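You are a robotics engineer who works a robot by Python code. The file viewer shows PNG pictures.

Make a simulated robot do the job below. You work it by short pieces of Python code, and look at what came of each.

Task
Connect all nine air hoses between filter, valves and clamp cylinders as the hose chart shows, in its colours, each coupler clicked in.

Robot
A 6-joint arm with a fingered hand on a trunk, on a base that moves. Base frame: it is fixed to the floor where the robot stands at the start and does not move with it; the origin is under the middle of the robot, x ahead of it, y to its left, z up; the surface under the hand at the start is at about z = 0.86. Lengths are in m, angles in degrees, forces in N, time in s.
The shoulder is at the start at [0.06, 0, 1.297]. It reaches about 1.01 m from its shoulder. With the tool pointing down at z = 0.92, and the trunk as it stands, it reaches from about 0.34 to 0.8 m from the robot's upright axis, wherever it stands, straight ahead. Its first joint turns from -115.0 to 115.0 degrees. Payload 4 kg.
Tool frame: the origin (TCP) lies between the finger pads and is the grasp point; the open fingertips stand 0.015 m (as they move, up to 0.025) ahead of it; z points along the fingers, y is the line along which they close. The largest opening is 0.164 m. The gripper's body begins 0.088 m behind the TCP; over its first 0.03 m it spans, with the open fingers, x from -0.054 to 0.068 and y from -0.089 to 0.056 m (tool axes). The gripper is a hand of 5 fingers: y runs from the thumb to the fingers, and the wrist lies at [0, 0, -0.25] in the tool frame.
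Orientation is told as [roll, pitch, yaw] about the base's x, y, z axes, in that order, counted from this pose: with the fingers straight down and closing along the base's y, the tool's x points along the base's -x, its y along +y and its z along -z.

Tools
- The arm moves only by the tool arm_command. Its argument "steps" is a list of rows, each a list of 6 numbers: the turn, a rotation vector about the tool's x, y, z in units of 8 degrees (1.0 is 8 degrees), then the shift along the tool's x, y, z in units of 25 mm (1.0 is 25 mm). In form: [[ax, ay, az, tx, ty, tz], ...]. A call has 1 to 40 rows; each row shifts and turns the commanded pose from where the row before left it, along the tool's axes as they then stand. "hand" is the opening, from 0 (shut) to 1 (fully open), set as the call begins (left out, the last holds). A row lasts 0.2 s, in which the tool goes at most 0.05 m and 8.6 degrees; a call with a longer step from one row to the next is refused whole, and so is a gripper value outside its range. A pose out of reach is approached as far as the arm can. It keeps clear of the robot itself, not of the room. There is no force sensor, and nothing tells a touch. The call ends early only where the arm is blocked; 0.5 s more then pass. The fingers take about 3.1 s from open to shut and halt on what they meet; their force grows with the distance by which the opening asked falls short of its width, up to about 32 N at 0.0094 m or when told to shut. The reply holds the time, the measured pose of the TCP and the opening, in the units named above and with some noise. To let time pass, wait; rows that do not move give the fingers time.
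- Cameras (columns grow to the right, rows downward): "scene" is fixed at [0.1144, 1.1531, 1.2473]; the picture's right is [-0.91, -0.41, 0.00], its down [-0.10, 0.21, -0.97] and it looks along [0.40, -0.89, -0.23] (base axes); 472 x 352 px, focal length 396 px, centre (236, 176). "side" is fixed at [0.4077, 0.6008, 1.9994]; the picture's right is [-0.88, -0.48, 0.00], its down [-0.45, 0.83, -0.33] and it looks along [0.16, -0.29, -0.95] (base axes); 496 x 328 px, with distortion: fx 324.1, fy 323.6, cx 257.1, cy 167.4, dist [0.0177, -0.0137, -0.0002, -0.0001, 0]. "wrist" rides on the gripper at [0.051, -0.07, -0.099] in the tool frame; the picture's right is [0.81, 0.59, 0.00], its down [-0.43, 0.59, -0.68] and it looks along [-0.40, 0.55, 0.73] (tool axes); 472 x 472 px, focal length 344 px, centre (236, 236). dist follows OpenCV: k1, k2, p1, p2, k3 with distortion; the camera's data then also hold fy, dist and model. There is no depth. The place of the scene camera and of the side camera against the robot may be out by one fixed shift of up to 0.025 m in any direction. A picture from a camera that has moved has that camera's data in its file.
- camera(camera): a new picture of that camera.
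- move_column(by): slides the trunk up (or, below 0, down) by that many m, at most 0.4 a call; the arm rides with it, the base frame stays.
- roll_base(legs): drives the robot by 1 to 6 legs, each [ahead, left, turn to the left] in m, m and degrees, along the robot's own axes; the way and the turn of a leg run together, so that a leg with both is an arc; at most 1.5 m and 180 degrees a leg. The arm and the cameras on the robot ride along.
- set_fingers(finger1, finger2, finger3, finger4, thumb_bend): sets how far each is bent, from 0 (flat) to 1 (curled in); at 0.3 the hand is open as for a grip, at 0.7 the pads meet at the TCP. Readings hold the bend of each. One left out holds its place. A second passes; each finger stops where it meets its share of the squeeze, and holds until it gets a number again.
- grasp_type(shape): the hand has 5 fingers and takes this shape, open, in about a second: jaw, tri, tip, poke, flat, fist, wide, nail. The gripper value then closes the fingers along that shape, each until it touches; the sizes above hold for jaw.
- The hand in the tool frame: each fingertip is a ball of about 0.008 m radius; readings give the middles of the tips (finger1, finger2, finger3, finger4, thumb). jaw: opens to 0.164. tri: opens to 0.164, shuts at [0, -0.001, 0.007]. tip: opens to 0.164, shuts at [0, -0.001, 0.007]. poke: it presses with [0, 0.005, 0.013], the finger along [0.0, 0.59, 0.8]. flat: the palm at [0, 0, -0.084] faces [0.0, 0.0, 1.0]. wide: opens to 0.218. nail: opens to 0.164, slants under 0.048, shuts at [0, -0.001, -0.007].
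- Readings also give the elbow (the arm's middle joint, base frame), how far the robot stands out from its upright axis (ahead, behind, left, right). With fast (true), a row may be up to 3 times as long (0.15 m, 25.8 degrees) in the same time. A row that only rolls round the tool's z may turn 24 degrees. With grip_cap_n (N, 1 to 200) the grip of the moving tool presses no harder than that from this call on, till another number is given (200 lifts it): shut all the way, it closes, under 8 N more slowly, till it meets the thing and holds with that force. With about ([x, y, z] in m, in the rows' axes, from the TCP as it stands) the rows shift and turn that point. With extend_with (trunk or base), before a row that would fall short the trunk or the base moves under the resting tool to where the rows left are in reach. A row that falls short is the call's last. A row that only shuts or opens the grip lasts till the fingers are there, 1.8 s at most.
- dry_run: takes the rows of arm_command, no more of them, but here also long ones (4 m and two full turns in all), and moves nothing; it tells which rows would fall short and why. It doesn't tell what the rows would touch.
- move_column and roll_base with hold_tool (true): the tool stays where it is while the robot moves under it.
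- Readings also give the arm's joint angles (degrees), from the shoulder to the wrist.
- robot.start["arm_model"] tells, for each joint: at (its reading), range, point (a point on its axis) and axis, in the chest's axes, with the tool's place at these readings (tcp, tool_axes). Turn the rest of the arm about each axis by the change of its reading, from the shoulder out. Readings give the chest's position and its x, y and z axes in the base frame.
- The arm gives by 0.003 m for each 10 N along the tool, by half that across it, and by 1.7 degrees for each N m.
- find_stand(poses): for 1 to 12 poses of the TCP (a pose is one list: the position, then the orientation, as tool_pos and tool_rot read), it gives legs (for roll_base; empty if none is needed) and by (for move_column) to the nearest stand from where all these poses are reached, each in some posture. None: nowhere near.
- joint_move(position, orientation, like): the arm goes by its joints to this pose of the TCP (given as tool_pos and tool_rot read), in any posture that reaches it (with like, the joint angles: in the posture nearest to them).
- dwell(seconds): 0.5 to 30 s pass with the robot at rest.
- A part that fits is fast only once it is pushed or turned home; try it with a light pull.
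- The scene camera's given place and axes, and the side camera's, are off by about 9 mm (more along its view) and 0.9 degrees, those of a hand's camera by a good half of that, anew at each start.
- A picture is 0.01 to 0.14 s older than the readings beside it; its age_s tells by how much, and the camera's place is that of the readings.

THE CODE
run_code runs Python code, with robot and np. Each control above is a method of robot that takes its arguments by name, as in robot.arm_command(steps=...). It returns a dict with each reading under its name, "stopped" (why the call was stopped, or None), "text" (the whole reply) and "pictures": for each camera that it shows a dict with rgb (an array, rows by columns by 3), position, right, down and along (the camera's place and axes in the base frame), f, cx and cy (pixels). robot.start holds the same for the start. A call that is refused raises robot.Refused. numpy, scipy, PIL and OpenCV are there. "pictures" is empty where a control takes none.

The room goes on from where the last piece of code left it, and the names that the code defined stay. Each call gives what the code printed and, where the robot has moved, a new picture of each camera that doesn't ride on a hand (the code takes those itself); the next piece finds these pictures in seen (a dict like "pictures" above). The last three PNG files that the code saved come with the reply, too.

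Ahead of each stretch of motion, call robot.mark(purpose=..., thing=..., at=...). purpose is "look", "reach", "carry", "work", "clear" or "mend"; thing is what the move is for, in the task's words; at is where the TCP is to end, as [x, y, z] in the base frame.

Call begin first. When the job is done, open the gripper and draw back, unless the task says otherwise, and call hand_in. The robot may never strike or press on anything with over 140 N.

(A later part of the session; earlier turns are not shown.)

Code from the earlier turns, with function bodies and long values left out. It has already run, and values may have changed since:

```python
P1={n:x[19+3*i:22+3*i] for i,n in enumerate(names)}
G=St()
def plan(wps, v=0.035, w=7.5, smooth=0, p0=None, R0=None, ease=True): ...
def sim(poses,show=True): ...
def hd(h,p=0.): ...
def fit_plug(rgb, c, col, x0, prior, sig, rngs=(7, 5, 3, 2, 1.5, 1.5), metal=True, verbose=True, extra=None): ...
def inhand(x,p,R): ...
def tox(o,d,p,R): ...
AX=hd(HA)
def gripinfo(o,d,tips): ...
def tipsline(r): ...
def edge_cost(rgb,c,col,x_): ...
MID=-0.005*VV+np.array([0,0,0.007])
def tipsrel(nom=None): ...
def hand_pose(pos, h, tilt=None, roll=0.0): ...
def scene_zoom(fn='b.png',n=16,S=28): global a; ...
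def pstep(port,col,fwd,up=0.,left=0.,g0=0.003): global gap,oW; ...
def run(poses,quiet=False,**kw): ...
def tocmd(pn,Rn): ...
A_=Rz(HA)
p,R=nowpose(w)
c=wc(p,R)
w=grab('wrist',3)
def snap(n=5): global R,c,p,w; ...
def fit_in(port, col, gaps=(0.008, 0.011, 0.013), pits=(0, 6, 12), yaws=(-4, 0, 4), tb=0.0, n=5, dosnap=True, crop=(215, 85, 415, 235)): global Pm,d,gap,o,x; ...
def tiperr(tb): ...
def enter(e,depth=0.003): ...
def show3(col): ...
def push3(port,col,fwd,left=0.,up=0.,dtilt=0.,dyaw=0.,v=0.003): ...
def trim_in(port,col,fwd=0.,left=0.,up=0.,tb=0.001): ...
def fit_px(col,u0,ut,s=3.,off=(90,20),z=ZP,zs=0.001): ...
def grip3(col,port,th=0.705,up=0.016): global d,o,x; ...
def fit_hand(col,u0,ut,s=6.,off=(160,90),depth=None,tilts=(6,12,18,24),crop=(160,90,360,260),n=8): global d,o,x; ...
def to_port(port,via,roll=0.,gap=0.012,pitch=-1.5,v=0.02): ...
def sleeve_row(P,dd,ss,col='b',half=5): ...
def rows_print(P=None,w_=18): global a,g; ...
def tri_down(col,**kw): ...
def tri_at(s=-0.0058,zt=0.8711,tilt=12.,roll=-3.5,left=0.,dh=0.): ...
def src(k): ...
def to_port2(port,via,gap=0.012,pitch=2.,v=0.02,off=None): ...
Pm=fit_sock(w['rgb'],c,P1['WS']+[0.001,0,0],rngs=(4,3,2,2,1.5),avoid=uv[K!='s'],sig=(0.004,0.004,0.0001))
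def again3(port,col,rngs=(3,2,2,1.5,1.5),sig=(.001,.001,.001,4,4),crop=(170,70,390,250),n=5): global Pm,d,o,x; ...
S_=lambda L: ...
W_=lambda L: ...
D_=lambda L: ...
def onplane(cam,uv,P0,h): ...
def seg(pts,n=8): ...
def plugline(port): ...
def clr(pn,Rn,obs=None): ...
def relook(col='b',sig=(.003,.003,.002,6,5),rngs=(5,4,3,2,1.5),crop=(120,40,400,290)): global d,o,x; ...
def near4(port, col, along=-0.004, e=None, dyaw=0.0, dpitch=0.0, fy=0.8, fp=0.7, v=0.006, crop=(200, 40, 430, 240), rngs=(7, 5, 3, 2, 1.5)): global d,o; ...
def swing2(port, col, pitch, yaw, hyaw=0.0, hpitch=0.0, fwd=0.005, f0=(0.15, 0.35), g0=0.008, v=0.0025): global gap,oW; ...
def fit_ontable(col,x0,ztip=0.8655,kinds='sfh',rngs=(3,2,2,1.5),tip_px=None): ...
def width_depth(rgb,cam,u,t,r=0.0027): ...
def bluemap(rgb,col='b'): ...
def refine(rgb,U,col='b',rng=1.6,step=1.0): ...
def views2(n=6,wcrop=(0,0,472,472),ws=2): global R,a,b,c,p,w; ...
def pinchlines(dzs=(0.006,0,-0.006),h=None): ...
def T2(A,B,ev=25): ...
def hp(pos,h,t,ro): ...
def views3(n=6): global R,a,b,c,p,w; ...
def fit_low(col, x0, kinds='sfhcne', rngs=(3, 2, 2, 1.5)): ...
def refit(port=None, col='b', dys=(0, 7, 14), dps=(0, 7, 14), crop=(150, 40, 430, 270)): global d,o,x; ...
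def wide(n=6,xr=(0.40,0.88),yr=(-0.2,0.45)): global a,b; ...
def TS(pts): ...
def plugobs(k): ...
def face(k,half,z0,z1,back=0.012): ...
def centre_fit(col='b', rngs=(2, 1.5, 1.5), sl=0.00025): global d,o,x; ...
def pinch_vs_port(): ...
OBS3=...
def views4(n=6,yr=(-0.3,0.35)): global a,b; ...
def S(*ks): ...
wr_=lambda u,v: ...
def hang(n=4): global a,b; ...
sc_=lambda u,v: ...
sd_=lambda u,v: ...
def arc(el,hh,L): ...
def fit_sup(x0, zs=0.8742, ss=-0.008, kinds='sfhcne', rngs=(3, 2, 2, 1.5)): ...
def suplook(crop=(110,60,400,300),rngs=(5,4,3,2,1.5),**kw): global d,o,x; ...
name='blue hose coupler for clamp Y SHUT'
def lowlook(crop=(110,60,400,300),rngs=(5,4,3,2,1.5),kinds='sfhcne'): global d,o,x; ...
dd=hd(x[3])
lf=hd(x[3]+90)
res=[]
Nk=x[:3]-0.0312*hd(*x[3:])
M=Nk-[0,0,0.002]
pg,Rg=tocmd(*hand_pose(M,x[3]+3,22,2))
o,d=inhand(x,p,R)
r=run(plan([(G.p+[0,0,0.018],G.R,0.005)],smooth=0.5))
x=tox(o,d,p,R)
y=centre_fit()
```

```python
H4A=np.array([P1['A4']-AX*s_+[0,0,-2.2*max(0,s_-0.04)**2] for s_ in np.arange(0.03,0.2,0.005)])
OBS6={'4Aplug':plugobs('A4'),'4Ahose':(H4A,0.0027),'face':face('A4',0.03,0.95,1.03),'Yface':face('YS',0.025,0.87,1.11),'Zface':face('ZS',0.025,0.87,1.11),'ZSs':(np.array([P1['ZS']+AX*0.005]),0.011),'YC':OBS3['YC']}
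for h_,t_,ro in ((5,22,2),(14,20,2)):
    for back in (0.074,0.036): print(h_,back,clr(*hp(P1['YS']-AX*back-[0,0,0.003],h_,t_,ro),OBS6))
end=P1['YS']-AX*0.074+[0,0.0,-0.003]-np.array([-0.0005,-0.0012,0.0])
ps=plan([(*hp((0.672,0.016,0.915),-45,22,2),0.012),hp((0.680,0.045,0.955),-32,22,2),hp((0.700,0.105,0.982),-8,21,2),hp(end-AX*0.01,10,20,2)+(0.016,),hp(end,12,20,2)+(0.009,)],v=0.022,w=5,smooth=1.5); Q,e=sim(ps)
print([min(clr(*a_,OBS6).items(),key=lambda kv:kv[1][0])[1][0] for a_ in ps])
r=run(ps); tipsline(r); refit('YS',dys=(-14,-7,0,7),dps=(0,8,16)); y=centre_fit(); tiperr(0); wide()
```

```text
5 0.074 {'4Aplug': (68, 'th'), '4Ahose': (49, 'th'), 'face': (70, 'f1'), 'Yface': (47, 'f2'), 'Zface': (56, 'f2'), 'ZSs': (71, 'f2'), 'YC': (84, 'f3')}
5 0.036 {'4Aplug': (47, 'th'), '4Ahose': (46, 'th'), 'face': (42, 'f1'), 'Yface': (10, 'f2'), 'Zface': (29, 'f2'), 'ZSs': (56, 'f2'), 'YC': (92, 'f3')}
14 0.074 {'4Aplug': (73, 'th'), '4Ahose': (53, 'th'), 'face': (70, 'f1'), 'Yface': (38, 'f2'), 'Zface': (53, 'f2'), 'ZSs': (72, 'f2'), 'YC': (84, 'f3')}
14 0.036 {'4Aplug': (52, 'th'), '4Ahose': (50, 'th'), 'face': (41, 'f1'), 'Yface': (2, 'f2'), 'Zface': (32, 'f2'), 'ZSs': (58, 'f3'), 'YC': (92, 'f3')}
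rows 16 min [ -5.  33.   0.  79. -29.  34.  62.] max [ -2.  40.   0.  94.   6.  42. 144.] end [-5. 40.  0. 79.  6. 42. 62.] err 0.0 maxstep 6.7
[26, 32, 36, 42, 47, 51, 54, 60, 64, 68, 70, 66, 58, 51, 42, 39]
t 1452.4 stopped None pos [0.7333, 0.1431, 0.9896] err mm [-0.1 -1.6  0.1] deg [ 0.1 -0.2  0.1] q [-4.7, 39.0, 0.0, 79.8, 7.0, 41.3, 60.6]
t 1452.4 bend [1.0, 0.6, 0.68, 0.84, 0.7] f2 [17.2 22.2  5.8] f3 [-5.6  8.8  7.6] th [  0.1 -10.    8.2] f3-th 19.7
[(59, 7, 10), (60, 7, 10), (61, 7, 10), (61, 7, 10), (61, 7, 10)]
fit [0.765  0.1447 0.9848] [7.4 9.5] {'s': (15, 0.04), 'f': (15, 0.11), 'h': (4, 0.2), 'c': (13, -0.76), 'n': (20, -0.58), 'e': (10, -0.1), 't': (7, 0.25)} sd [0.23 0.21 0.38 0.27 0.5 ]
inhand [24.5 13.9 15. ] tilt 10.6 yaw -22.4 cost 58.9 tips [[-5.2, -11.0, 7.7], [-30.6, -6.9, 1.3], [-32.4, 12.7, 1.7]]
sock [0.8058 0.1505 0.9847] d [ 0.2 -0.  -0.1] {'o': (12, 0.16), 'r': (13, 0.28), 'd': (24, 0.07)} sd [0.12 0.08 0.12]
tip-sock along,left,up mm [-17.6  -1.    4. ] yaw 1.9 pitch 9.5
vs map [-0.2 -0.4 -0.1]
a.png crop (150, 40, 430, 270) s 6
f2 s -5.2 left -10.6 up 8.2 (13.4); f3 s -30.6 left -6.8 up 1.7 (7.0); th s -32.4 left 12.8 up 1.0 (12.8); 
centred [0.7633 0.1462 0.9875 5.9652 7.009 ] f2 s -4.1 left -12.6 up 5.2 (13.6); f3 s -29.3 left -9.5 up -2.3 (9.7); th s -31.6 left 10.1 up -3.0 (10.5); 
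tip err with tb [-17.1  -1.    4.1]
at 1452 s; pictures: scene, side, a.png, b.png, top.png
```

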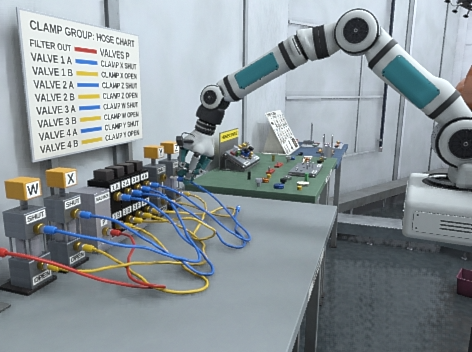

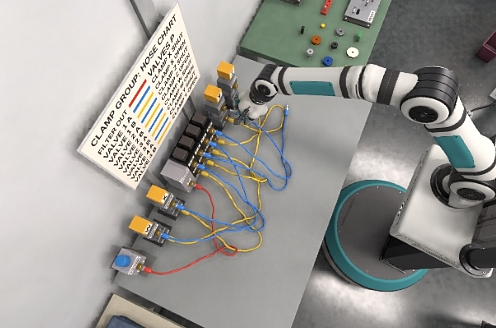

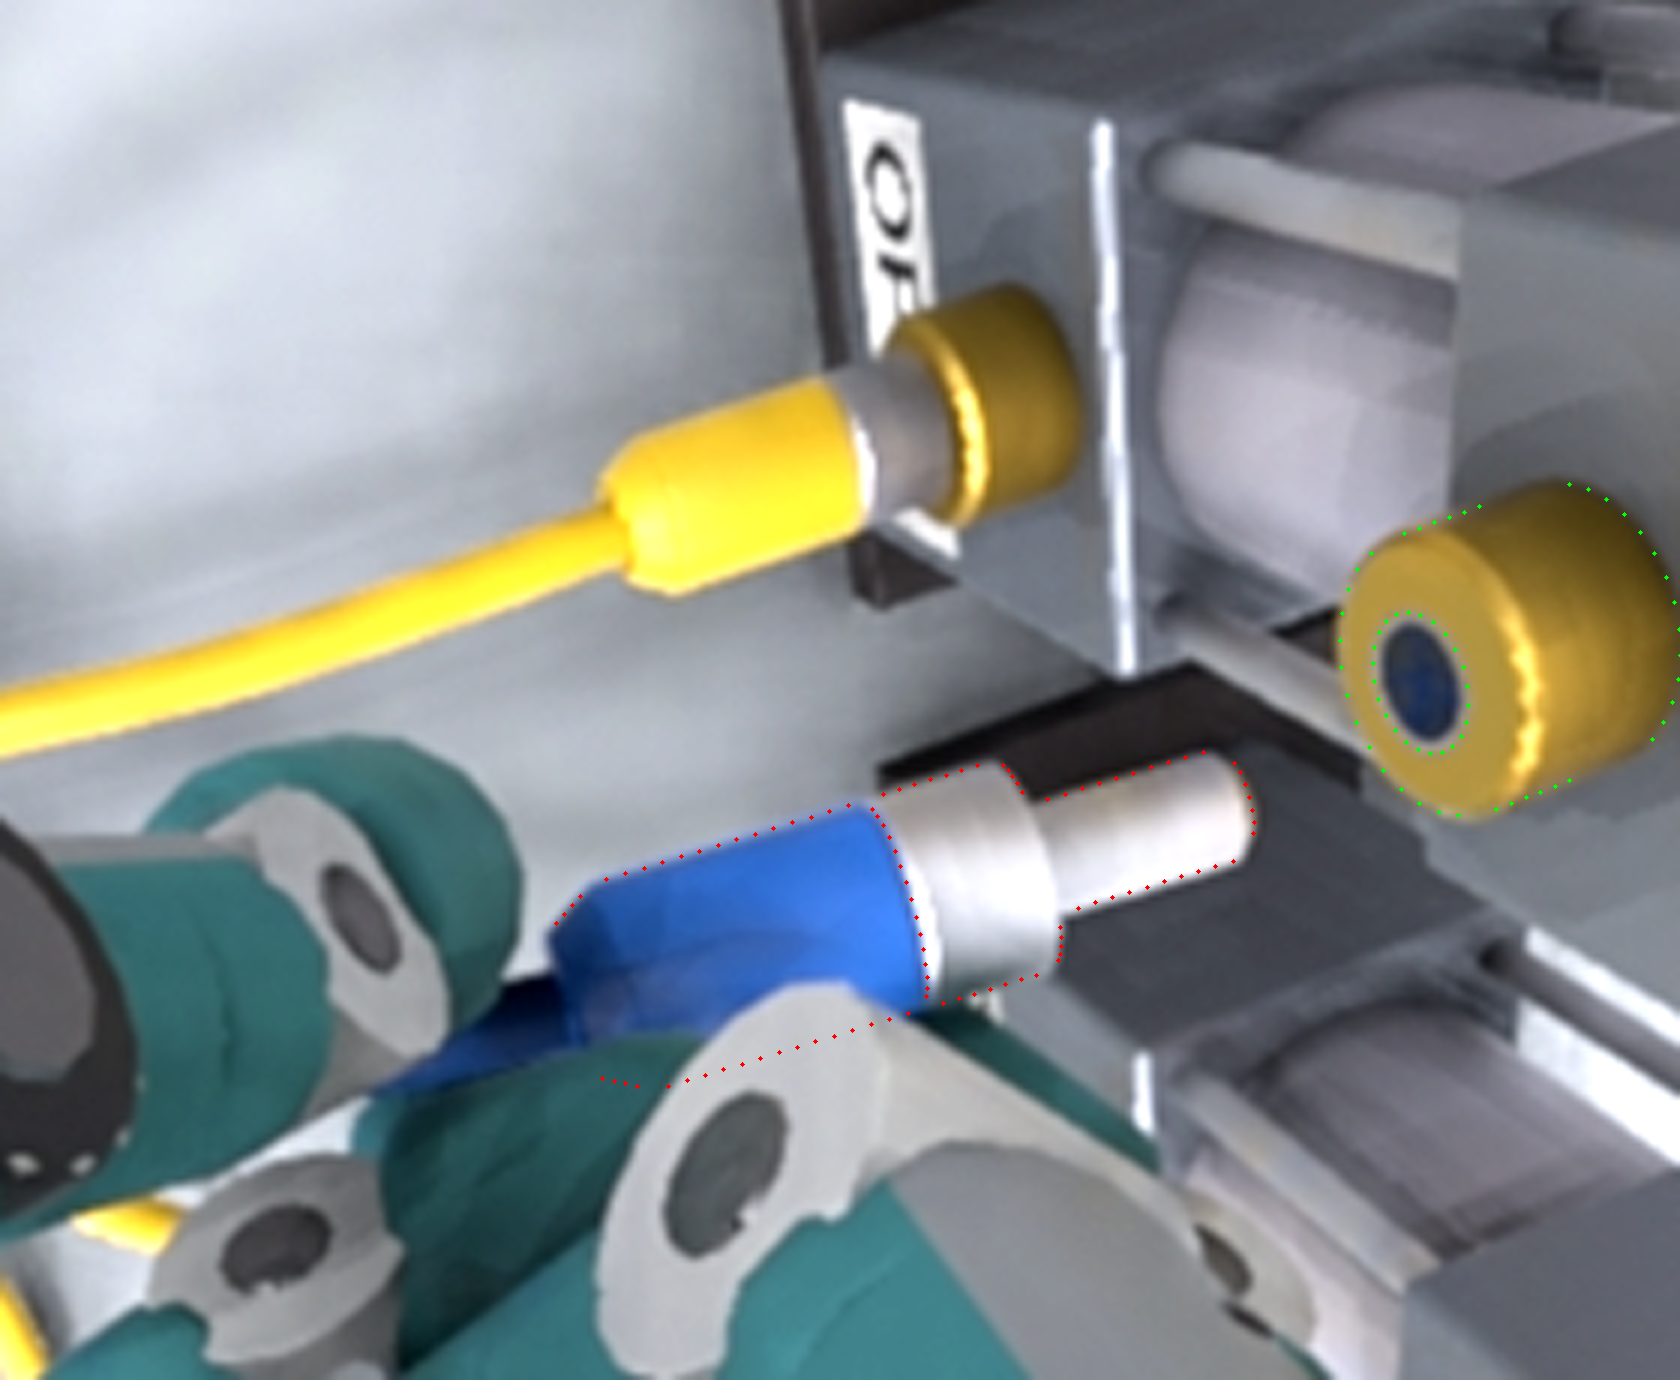

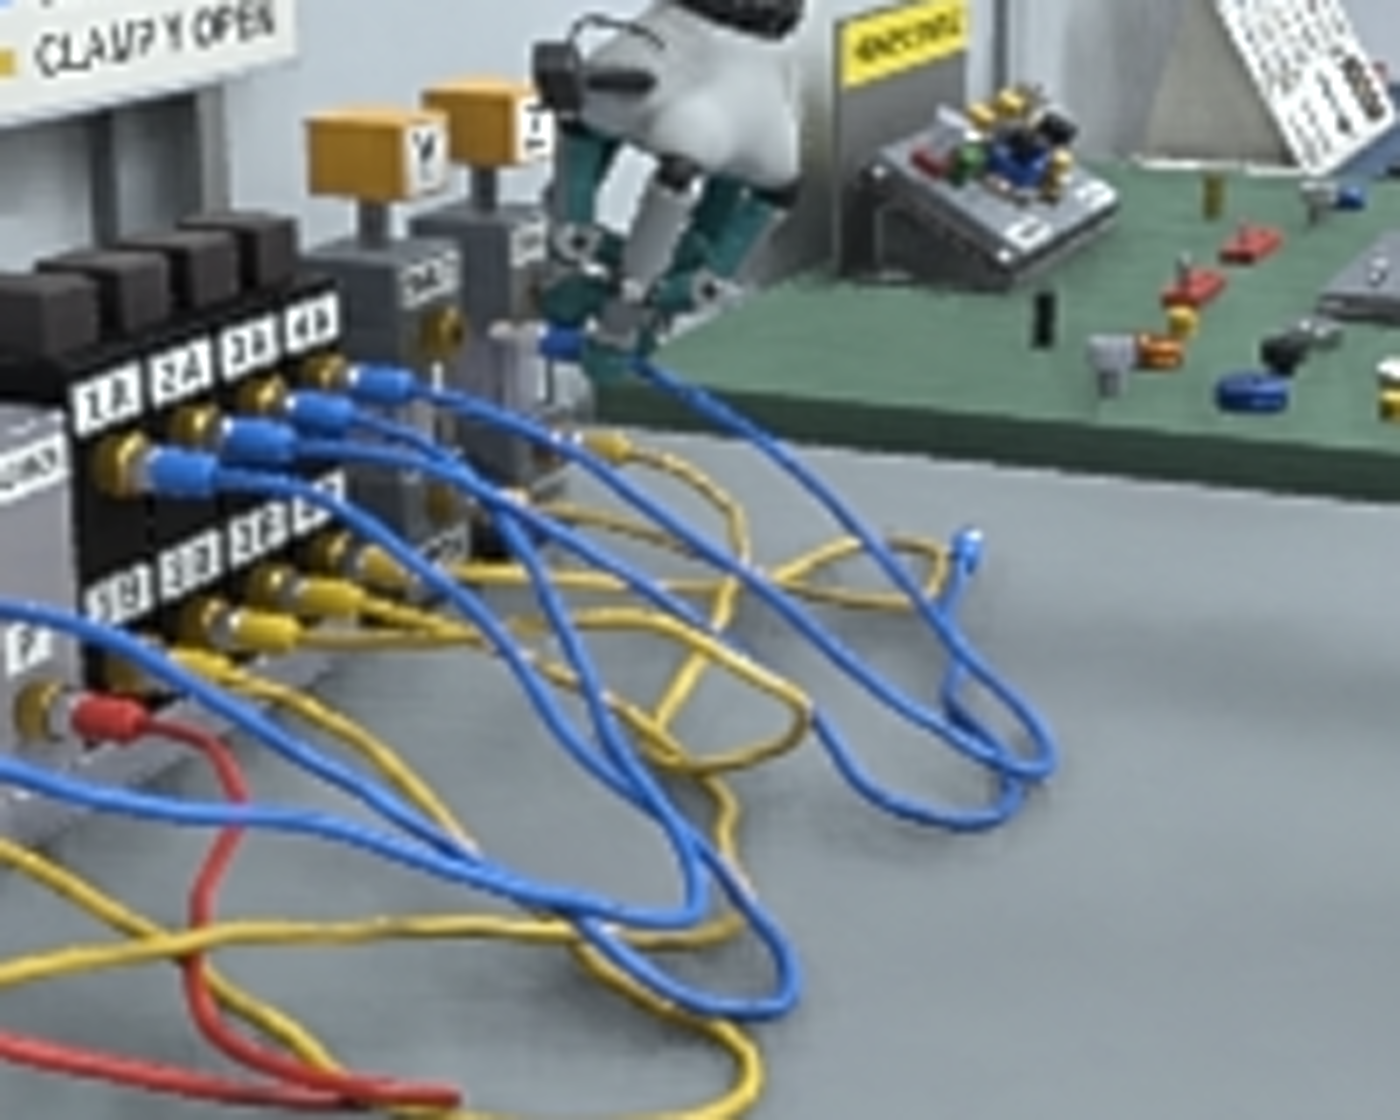

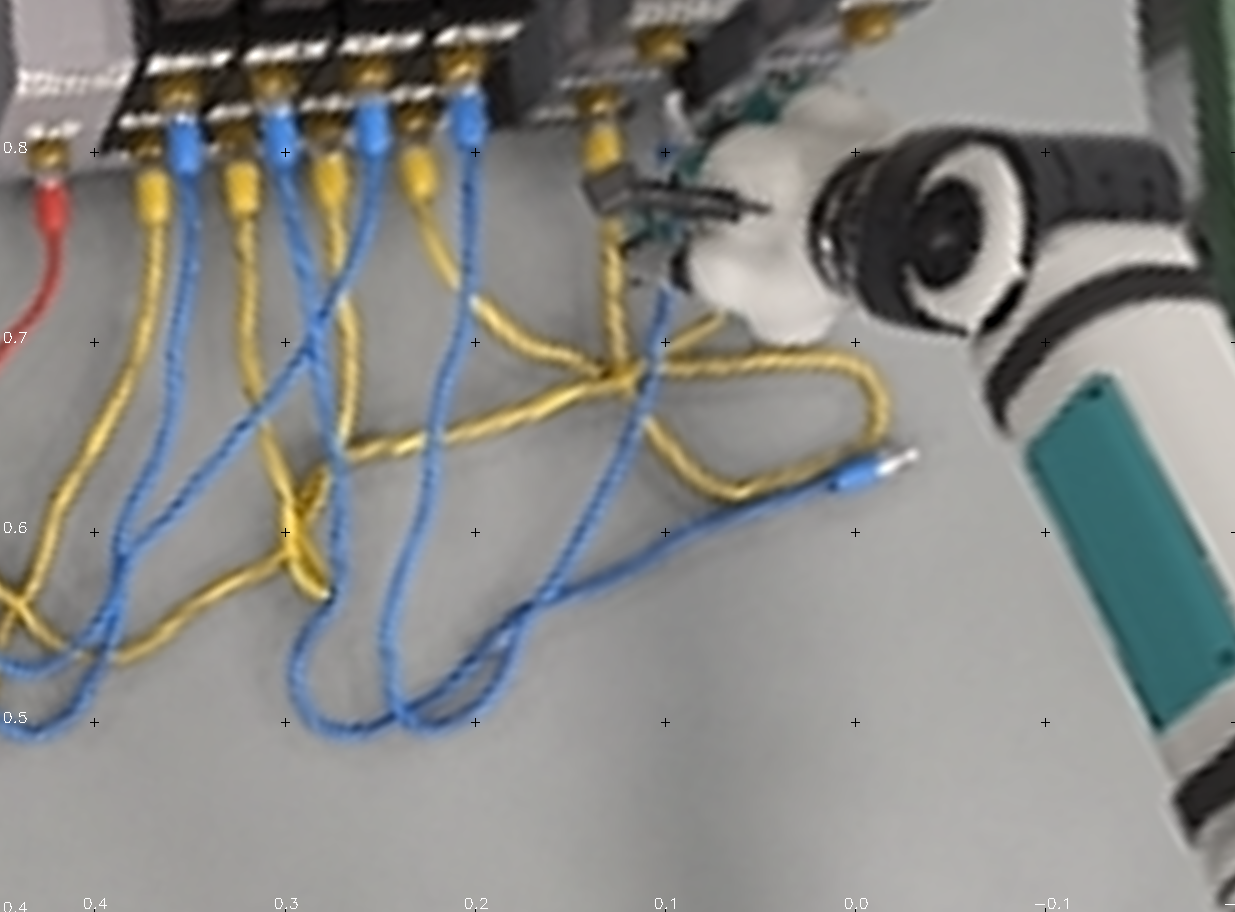

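```python
for h_,t_,ro,back in ((10.5,13,2,0.059),(10.5,13,2,0.05),(5,22,2,0.046)): print(clr(*hp(P1['YS']-AX*back,h_,t_,ro),OBS6))
P1['YS']=Pm.copy(); e=tiperr(0.0)
e=near4('YS','b',along=-0.0048,e=e-np.array([0,0.0005,0.001]),dyaw=-1.5,dpitch=-7,fy=0.9,fp=0.85,v=0.005,crop=(200,50,430,250),rngs=(5,4,3,2,1.5)); gripinfo(o,d,G.last['fingertips']); y=centre_fit(); rows_print(w_=22); tiperr(0.0019)
```

```text
{'4Aplug': (61, 'th'), '4Ahose': (52, 'th'), 'face': (51, 'f1'), 'Yface': (19, 'f2'), 'Zface': (38, 'f2'), 'ZSs': (63, 'f2'), 'YC': (91, 'f3')}
{'4Aplug': (57, 'th'), '4Ahose': (51, 'th'), 'face': (45, 'f1'), 'Yface': (11, 'f2'), 'Zface': (33, 'f2'), 'ZSs': (60, 'f2'), 'YC': (93, 'f3')}
{'4Aplug': (53, 'th'), '4Ahose': (48, 'th'), 'face': (49, 'f1'), 'Yface': (20, 'f2'), 'Zface': (34, 'f2'), 'ZSs': (60, 'f2'), 'YC': (93, 'f3')}
tip err with tb [-17.1  -1.    4.1]
t 1453.5 stopped None pos [0.7458, 0.1465, 0.9932] err mm [-0.1 -2.2  1.1] deg [ 0.4 -0.1 -0.3] q [-5.1, 45.4, 0.0, 67.2, 4.9, 54.5, 65.2]
t 1453.5 bend [1.0, 0.6, 0.68, 0.84, 0.7] f2 [17.2 22.2  5.8] f3 [-5.6  8.8  7.6] th [  0.1 -10.    8.2] f3-th 19.7
fit [0.7756 0.1481 0.9851] [5.  2.6] {'s': (15, 0.06), 'f': (15, 0.24), 'h': (4, 0.2), 'c': (14, -0.19), 'n': (20, -0.42), 'e': (10, -0.33), 't': (7, 0.34)} sd [0.19 0.24 0.44 0.28 0.53]
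inhand [24.7 13.3 13.9] tilt 10.3 yaw -22.9 cost 53.6 tips [[-4.9, -11.6, 6.5], [-30.4, -7.7, 0.3], [-32.3, 11.9, 0.8]]
sock [0.8055 0.1504 0.9846] d [ 0.1 -0.2 -0.1] {'o': (12, 0.19), 'r': (12, -0.08), 'd': (24, -0.11)} sd [0.08 0.08 0.13]
tip-sock along,left,up mm [-6.1  0.4  1.5] yaw -0.5 pitch 2.6
vs map [-0.3 -0.1 -0.1]
a.png crop (200, 50, 430, 250) s 6
hand [10.  13.2  3. ]
tip err with tb [-5.5  0.4  1.6]
f2 s -4.9 left -11.2 up 7.2 (13.3); f3 s -30.4 left -7.6 up 0.8 (7.7); th s -32.3 left 11.9 up 0.1 (11.9); 
centred [0.7747 0.1492 0.987  4.0751 0.6986] f2 s -4.2 left -12.5 up 5.2 (13.5); f3 s -29.5 left -9.4 up -2.1 (9.6); th s -31.8 left 10.1 up -2.7 (10.5); 
socket [165.38 177.55] axis [(0.024, [167.07, 177.25]), (0.016, [169.41, 177.59]), (0.005, [172.66, 178.05]), (-0.019, [179.79, 179.09])]
     [161 162 163 164 165 166 167 168 169 170 171 172 173 174 175 176 177 178 179 180 181 182]
172 [96 79 80 81 82 60 61 63 60 62 63 64 49 37 32 38 48 47 34 42 73 76]
173 [71 70 72 79 78 59 60 60 59 60 61 63 40 36 36 37 39 43 39 56 72 75]
174 [57 53 65 97 77 58 58 59 59 62 59 59 44 34 35 40 30 37 45 85 74 72]
175 [ 45  50  90 112  80  66  57  57  53  59  66  66  75  41  33  33  30  22  48 108  92  75]
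176 [ 45  57 114  82  59  70  90  85  70  83 119 129 168  94  70  58  30  28  65 116 107 100]
177 [ 44  49  88  62  33  88 151 146 135 121 119 132 170  86  53  55  46  44  71  73  71  86]
178 [ 47  48  66  53  35  61  81  76  76  97 106 103  90  69  66  68  60  57  72  63  67  81]
179 [ 56  55  61  62  63  76  75  74  74  86 102 103  71  69  72  73  66  58  70  69  76  83]
180 [ 63  65  65  69  75  83  78  82  84  94 112 113  87  80  81  77  68  61  68  65  66  70]
181 [ 57  87  67  81  84  85  82  83  84  79  86 106 126 135 136 131 119  70  67  64  65  68]
182 [ 92 183  93  74  83  86  87  86  85  79  83 105 119 140 149 163 181  93 104  69  65  67]
183 [ 92 185  96  79  84  86  89  88  88  84  85 108 116 137 144 158 179  98 160 114  96  80]
tip err with tb [-5.1 -0.6  0. ]
at 1454 s; pictures: scene, side, a.png, b.png
```

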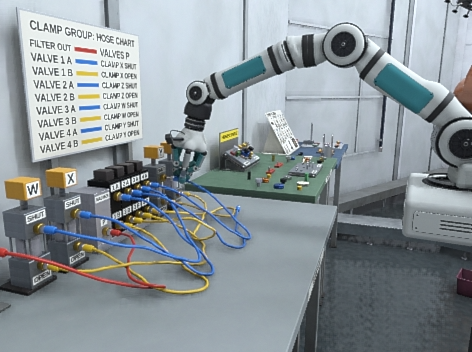

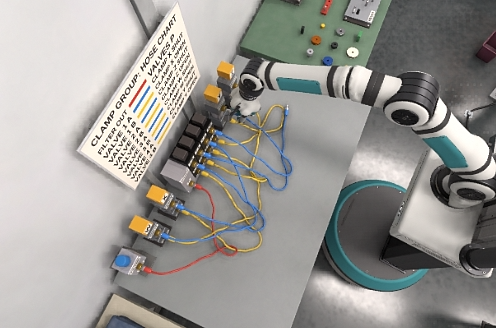

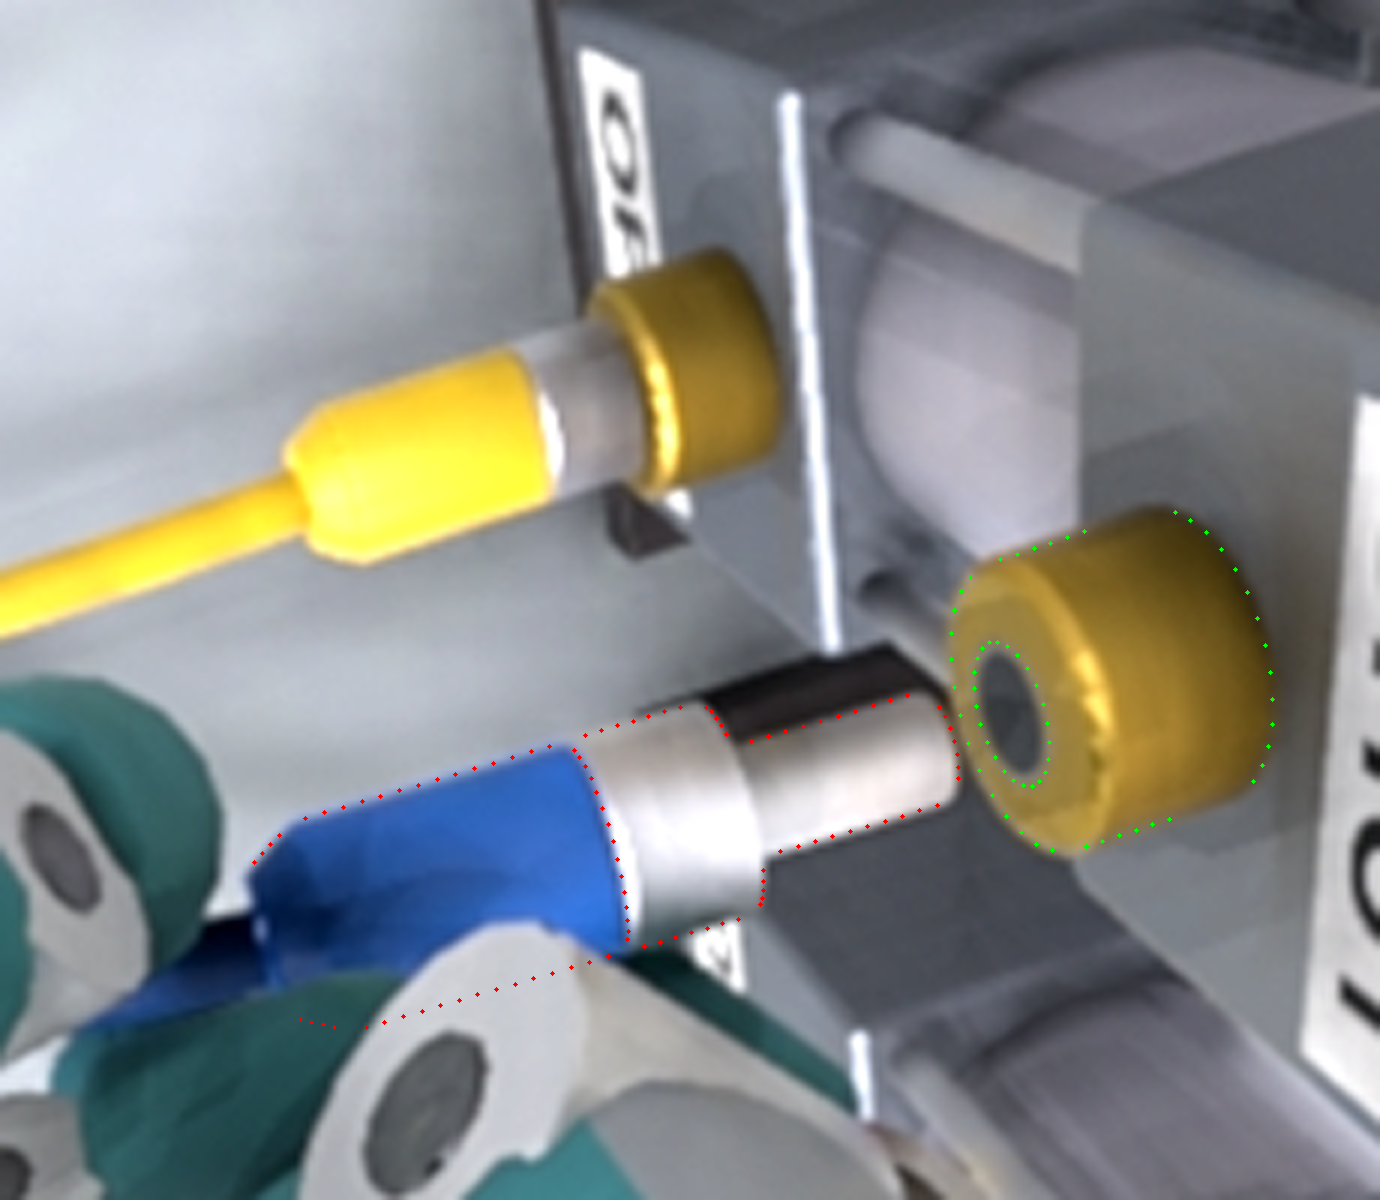

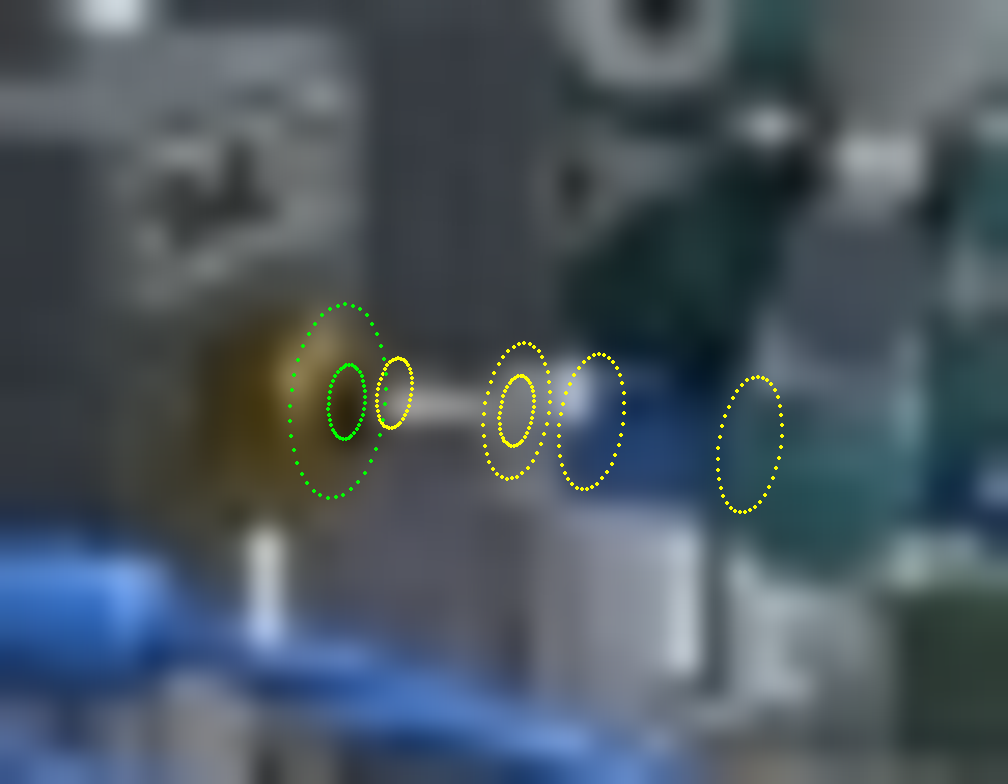

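```python
e=tiperr(0.0018); enter(e,0.0038)
fit_in('YS','b',gaps=(0.012,),pits=(0,5),yaws=(-2,2),tb=0.0018,crop=(190,70,420,250)); print(tipsrel().round(1).tolist(), ((p-G.p)*1e3).round(1)); pinch_vs_port(); scene_zoom()
```

```text
tip err with tb [-5.1 -0.5  0.1]
t 1454.9 stopped None pos [0.754, 0.1491, 0.9935] err mm [-0.8 -1.   1.5] deg [ 0.4 -0.2 -0.2] q [-5.2, 47.2, 0.0, 64.2, 4.8, 55.7, 65.3]
t 1454.9 bend [1.0, 0.6, 0.68, 0.84, 0.7] f2 [17.2 22.2  5.8] f3 [-5.6  8.8  7.6] th [  0.1 -10.    8.2] f3-th 19.7
IN YS gap 11.6 yaw -0.3 pitch 4.4 cost 33.3 inhand [24.2 14.8 15.6]
f2 s -5.0 left -9.7 up 9.1 (13.3); f3 s -30.7 left -6.0 up 3.4 (6.9); th s -32.6 left 13.5 up 2.8 (13.8); 
a.png crop (190, 70, 420, 250) s 5
[[-5.0, -10.2, 8.5], [-30.7, -6.2, 3.1], [-32.6, 13.3, 3.6]] [-0.3 -0.7  1.2]
tips vs port: f3 [-51.5  -5.6  -0.5] th [-53.3  14.   -0.1] mid [-52.4   4.2  -0.3]
at 1455 s; pictures: scene, side, a.png, b.png
```

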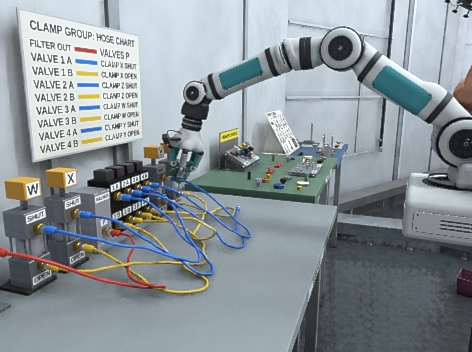

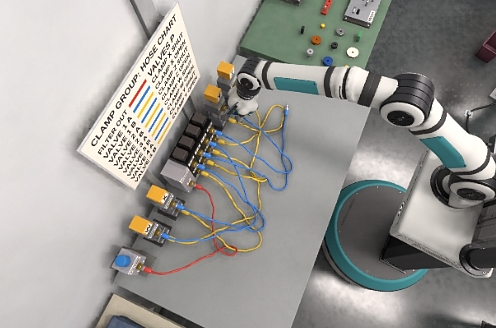

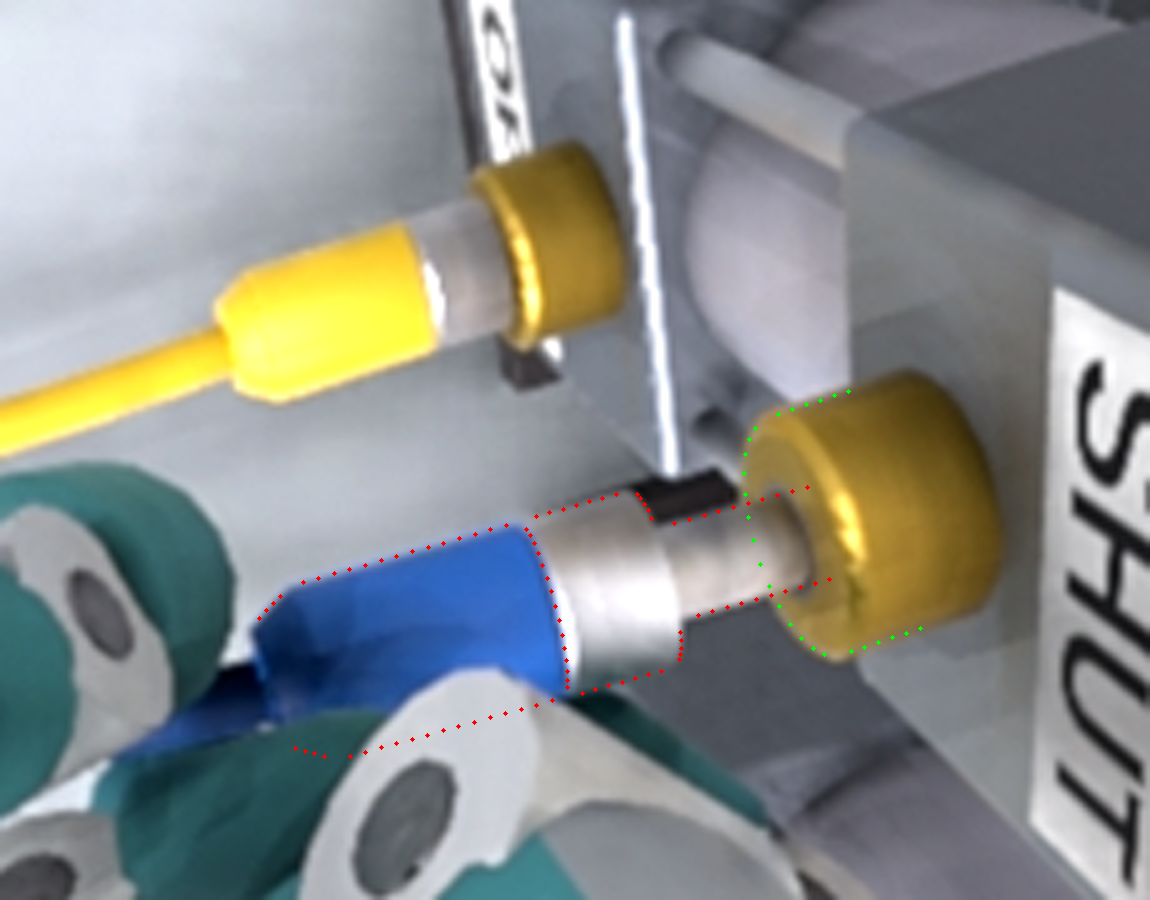

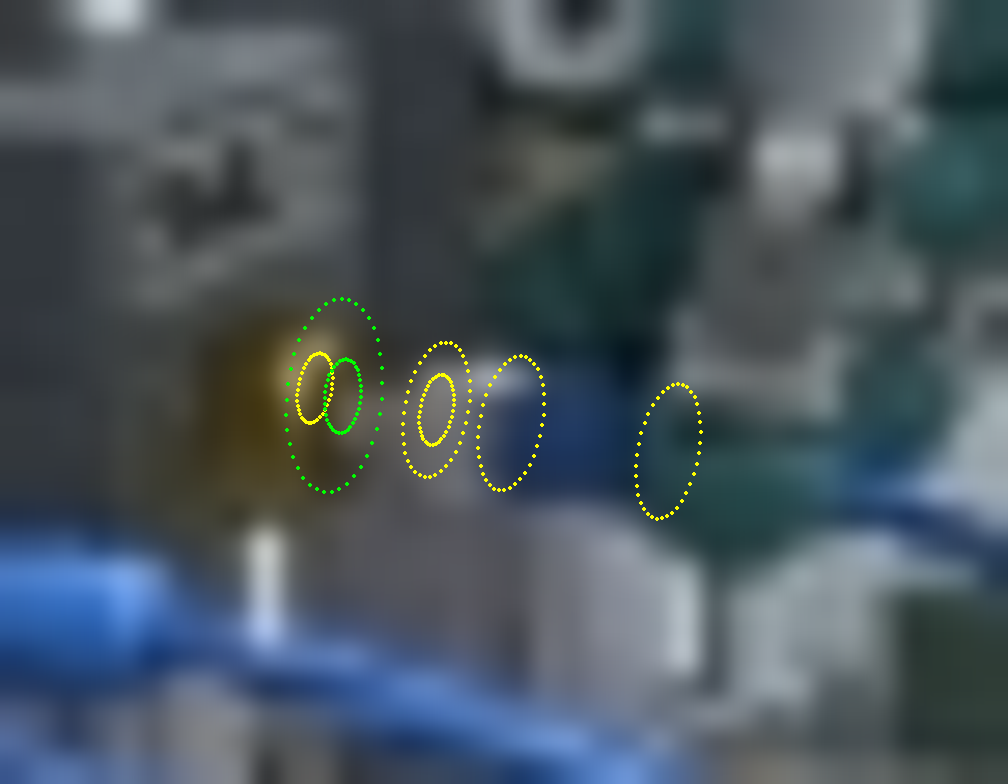

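```python
swing2('YS','b',pitch=0.,yaw=-1.5,hyaw=-4.5,hpitch=8,fwd=0.003,f0=(0.25,0.55),g0=0.010); pinch_vs_port(); print(((p+R@MID-P1['YS'])@A_*1e3).round(1),((Pm-P1['YS'])@A_*1e3).round(1))
```

```text
t 1456.4 stopped None pos [0.7559, 0.1482, 0.9932] err mm [-0.8 -0.7  1. ] deg [ 0.5 -0.2  0.1] q [-5.7, 41.8, 0.0, 74.9, 3.4, 41.9, 70.0]
t 1456.4 bend [1.0, 0.6, 0.69, 0.84, 0.7] f2 [17.2 22.2  5.8] f3 [-6.   6.5  7.4] th [ -0.1 -11.3   8.6] f3-th 18.8
SEAT YS collar gap 11.7 mm yaw -1.9 pitch 1.3 sock in tool [40.5 17.2 25.8] plug in tool [23.   9.5 17.6] n 54
f2 s -4.9 left -14.1 up 10.6 (17.6); f3 s -30.0 left -7.4 up -0.1 (7.4); th s -30.3 left 11.3 up -1.2 (11.4); 
lag 0.9 hand [ 6.1 21.3  2.5]
tips vs port: f3 [-50.9  -4.8  -0.3] th [-50.6  14.   -0.6] mid [-50.8   4.6  -0.4]
[-50.6   3.4   0.7] [-0.   0.   0.1]
at 1456 s; pictures: scene, side, a.png, b.png
```

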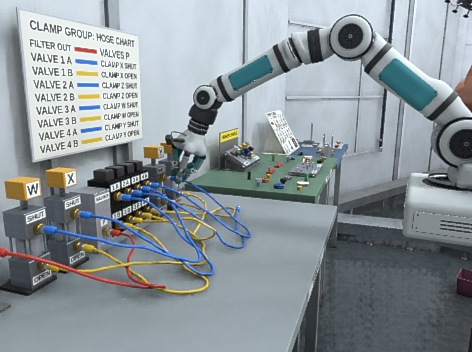

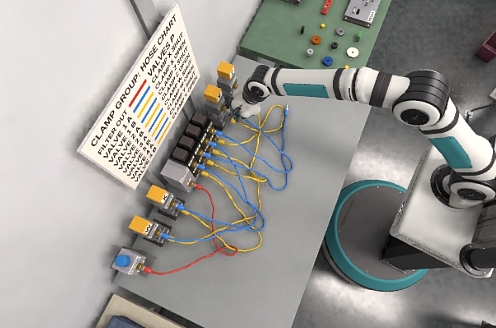

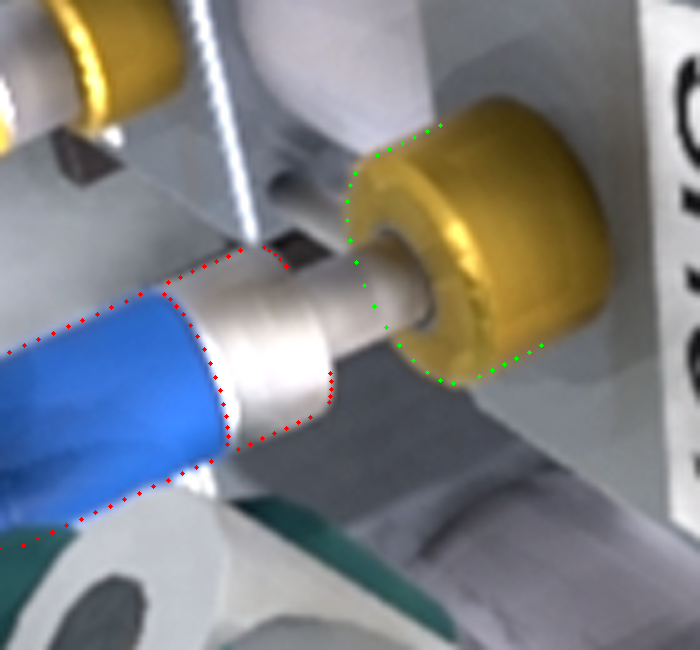

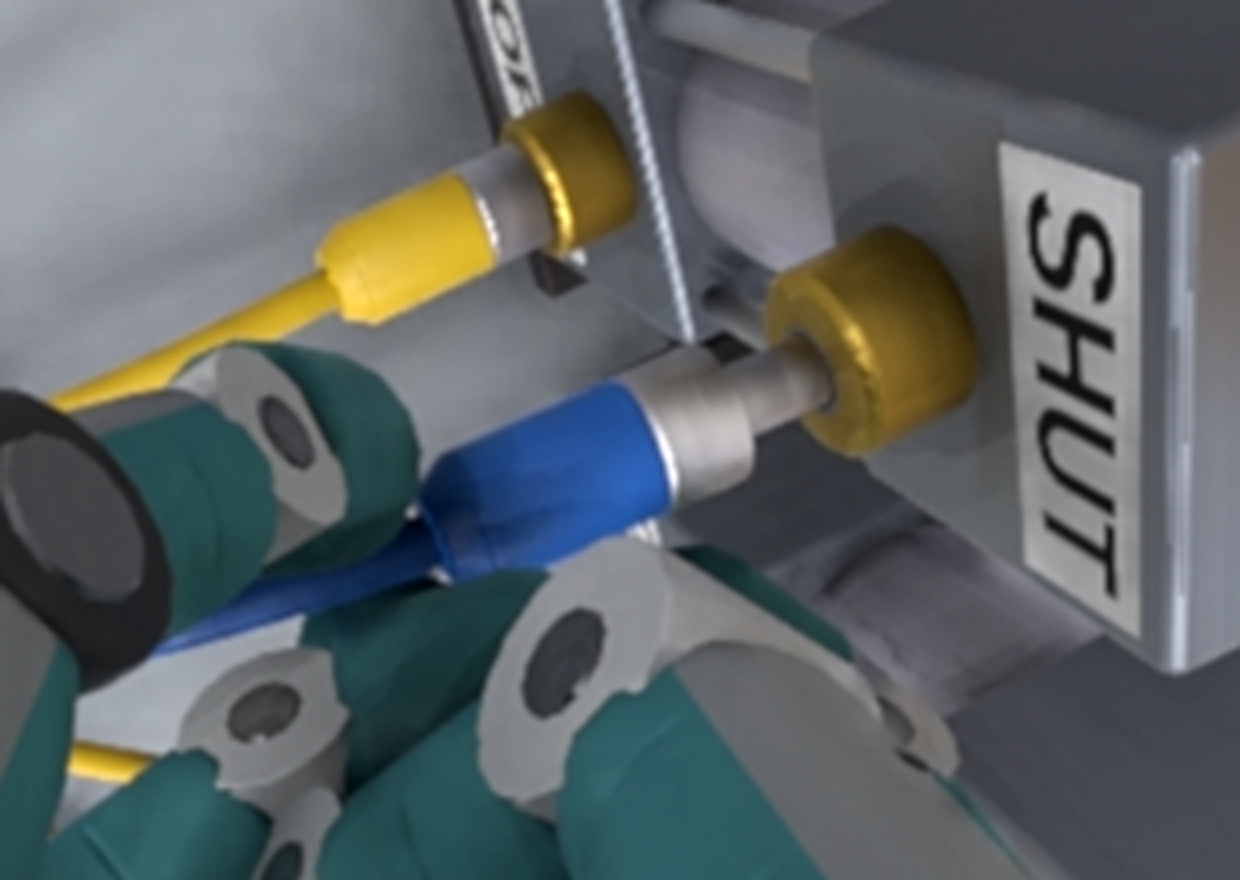

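```python
pstep('YS','b',0.005,up=-0.0008,left=-0.0024,g0=0.009); pinch_vs_port(); print(((p+R@MID-P1['YS'])@A_*1e3).round(1),((Pm-P1['YS'])@A_*1e3).round(1))
```

```text
t 1457.5 stopped None pos [0.7615, 0.1449, 0.9912] err mm [-0.4 -2.  -0.2] deg [ 0.4 -0.2  0. ] q [-5.5, 42.7, 0.0, 73.5, 3.5, 42.4, 69.8]
t 1457.5 bend [1.0, 0.6, 0.7, 0.84, 0.7] f2 [17.2 22.2  5.8] f3 [-6.5  7.   6.3] th [ -0.1 -11.3   8.6] f3-th 19.5
SEAT YS collar gap 7.8 mm yaw 0.3 pitch -0.4 sock in tool [37.1 13.4 23.7] plug in tool [23.2  7.7 15.8] n 53
f2 s -4.7 left -15.7 up 8.8 (18.0); f3 s -29.9 left -8.7 up -1.7 (8.8); th s -28.7 left 10.7 up -3.7 (11.3); 
lag 0.6
tips vs port: f3 [-46.7  -7.9   0.1] th [-45.7  11.6  -1. ] mid [-46.2   1.9  -0.5]
[-45.3  -0.2  -1.3] [ 0.4 -1.2 -1.5]
at 1458 s; pictures: scene, side, a.png, b.png
```

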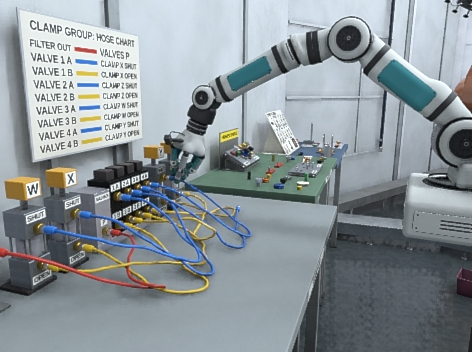

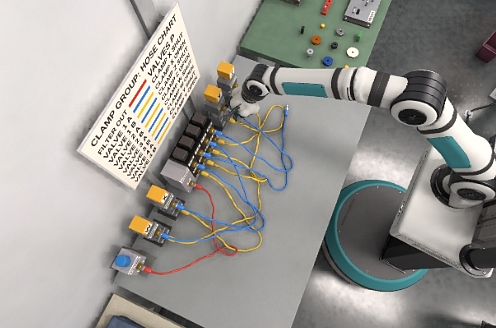

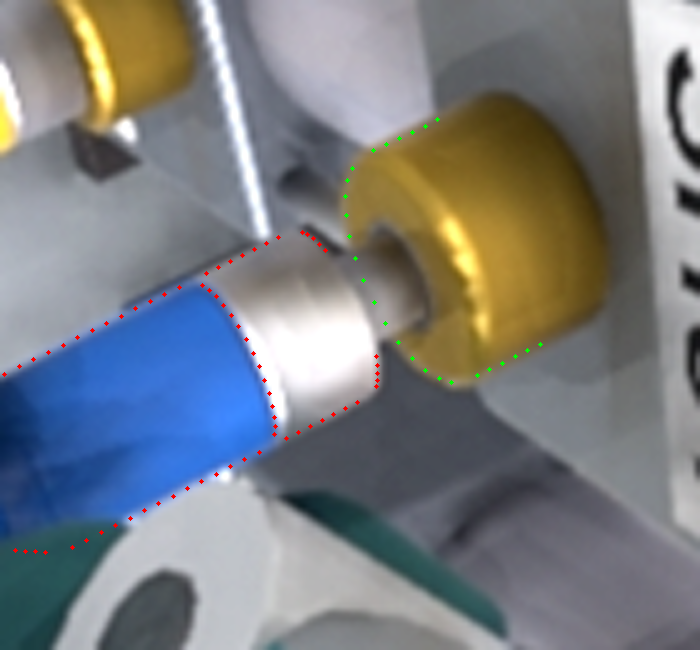

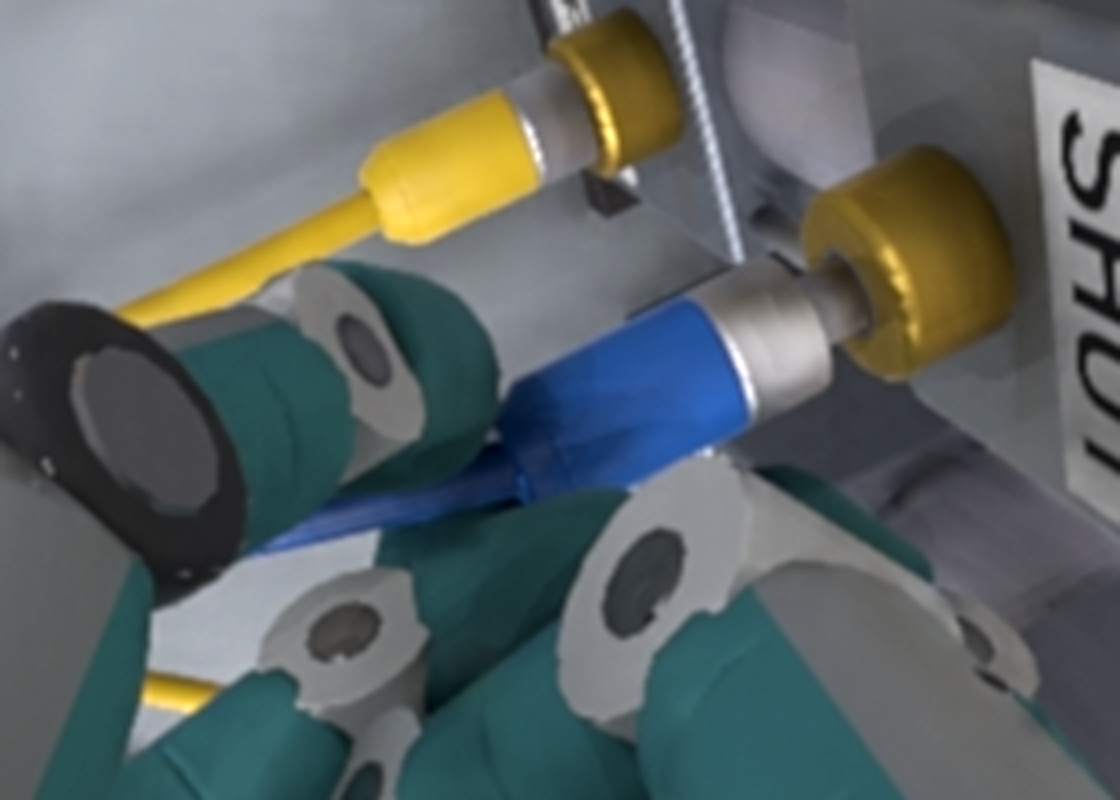

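```python
pstep('YS','b',0.007,up=0.001,left=0.0005,g0=0.005); pinch_vs_port(); print(((p+R@MID-P1['YS'])@A_*1e3).round(1),((Pm-P1['YS'])@A_*1e3).round(1))
```

```text
t 1458.6 stopped None pos [0.7645, 0.1467, 0.9917] err mm [-4.3 -1.4 -0.7] deg [ 0.4 -0.1  0.1] q [-5.5, 43.8, 0.0, 71.6, 3.4, 43.6, 69.9]
t 1458.6 bend [1.0, 0.6, 0.7, 0.84, 0.7] f2 [17.2 22.2  5.8] f3 [-7.6  6.3  6.3] th [  0.5 -11.5   6.8] f3-th 19.6
SEAT YS collar gap 6.1 mm yaw -0.1 pitch -0.6 sock in tool [32.9 12.8 22.5] plug in tool [20.5  7.4 15.4] n 47
f2 s -2.0 left -15.1 up 9.5 (17.8); f3 s -28.4 left -8.0 up -1.5 (8.2); th s -26.5 left 11.4 up -1.1 (11.5); 
lag 4.4
tips vs port: f3 [-43.6  -6.9   0.2] th [-41.6  12.5   1.4] mid [-42.6   2.8   0.8]
[-41.9   1.   -0.5] [-0.5 -0.6 -1.3]
at 1459 s; pictures: scene, side, a.png, b.png
```

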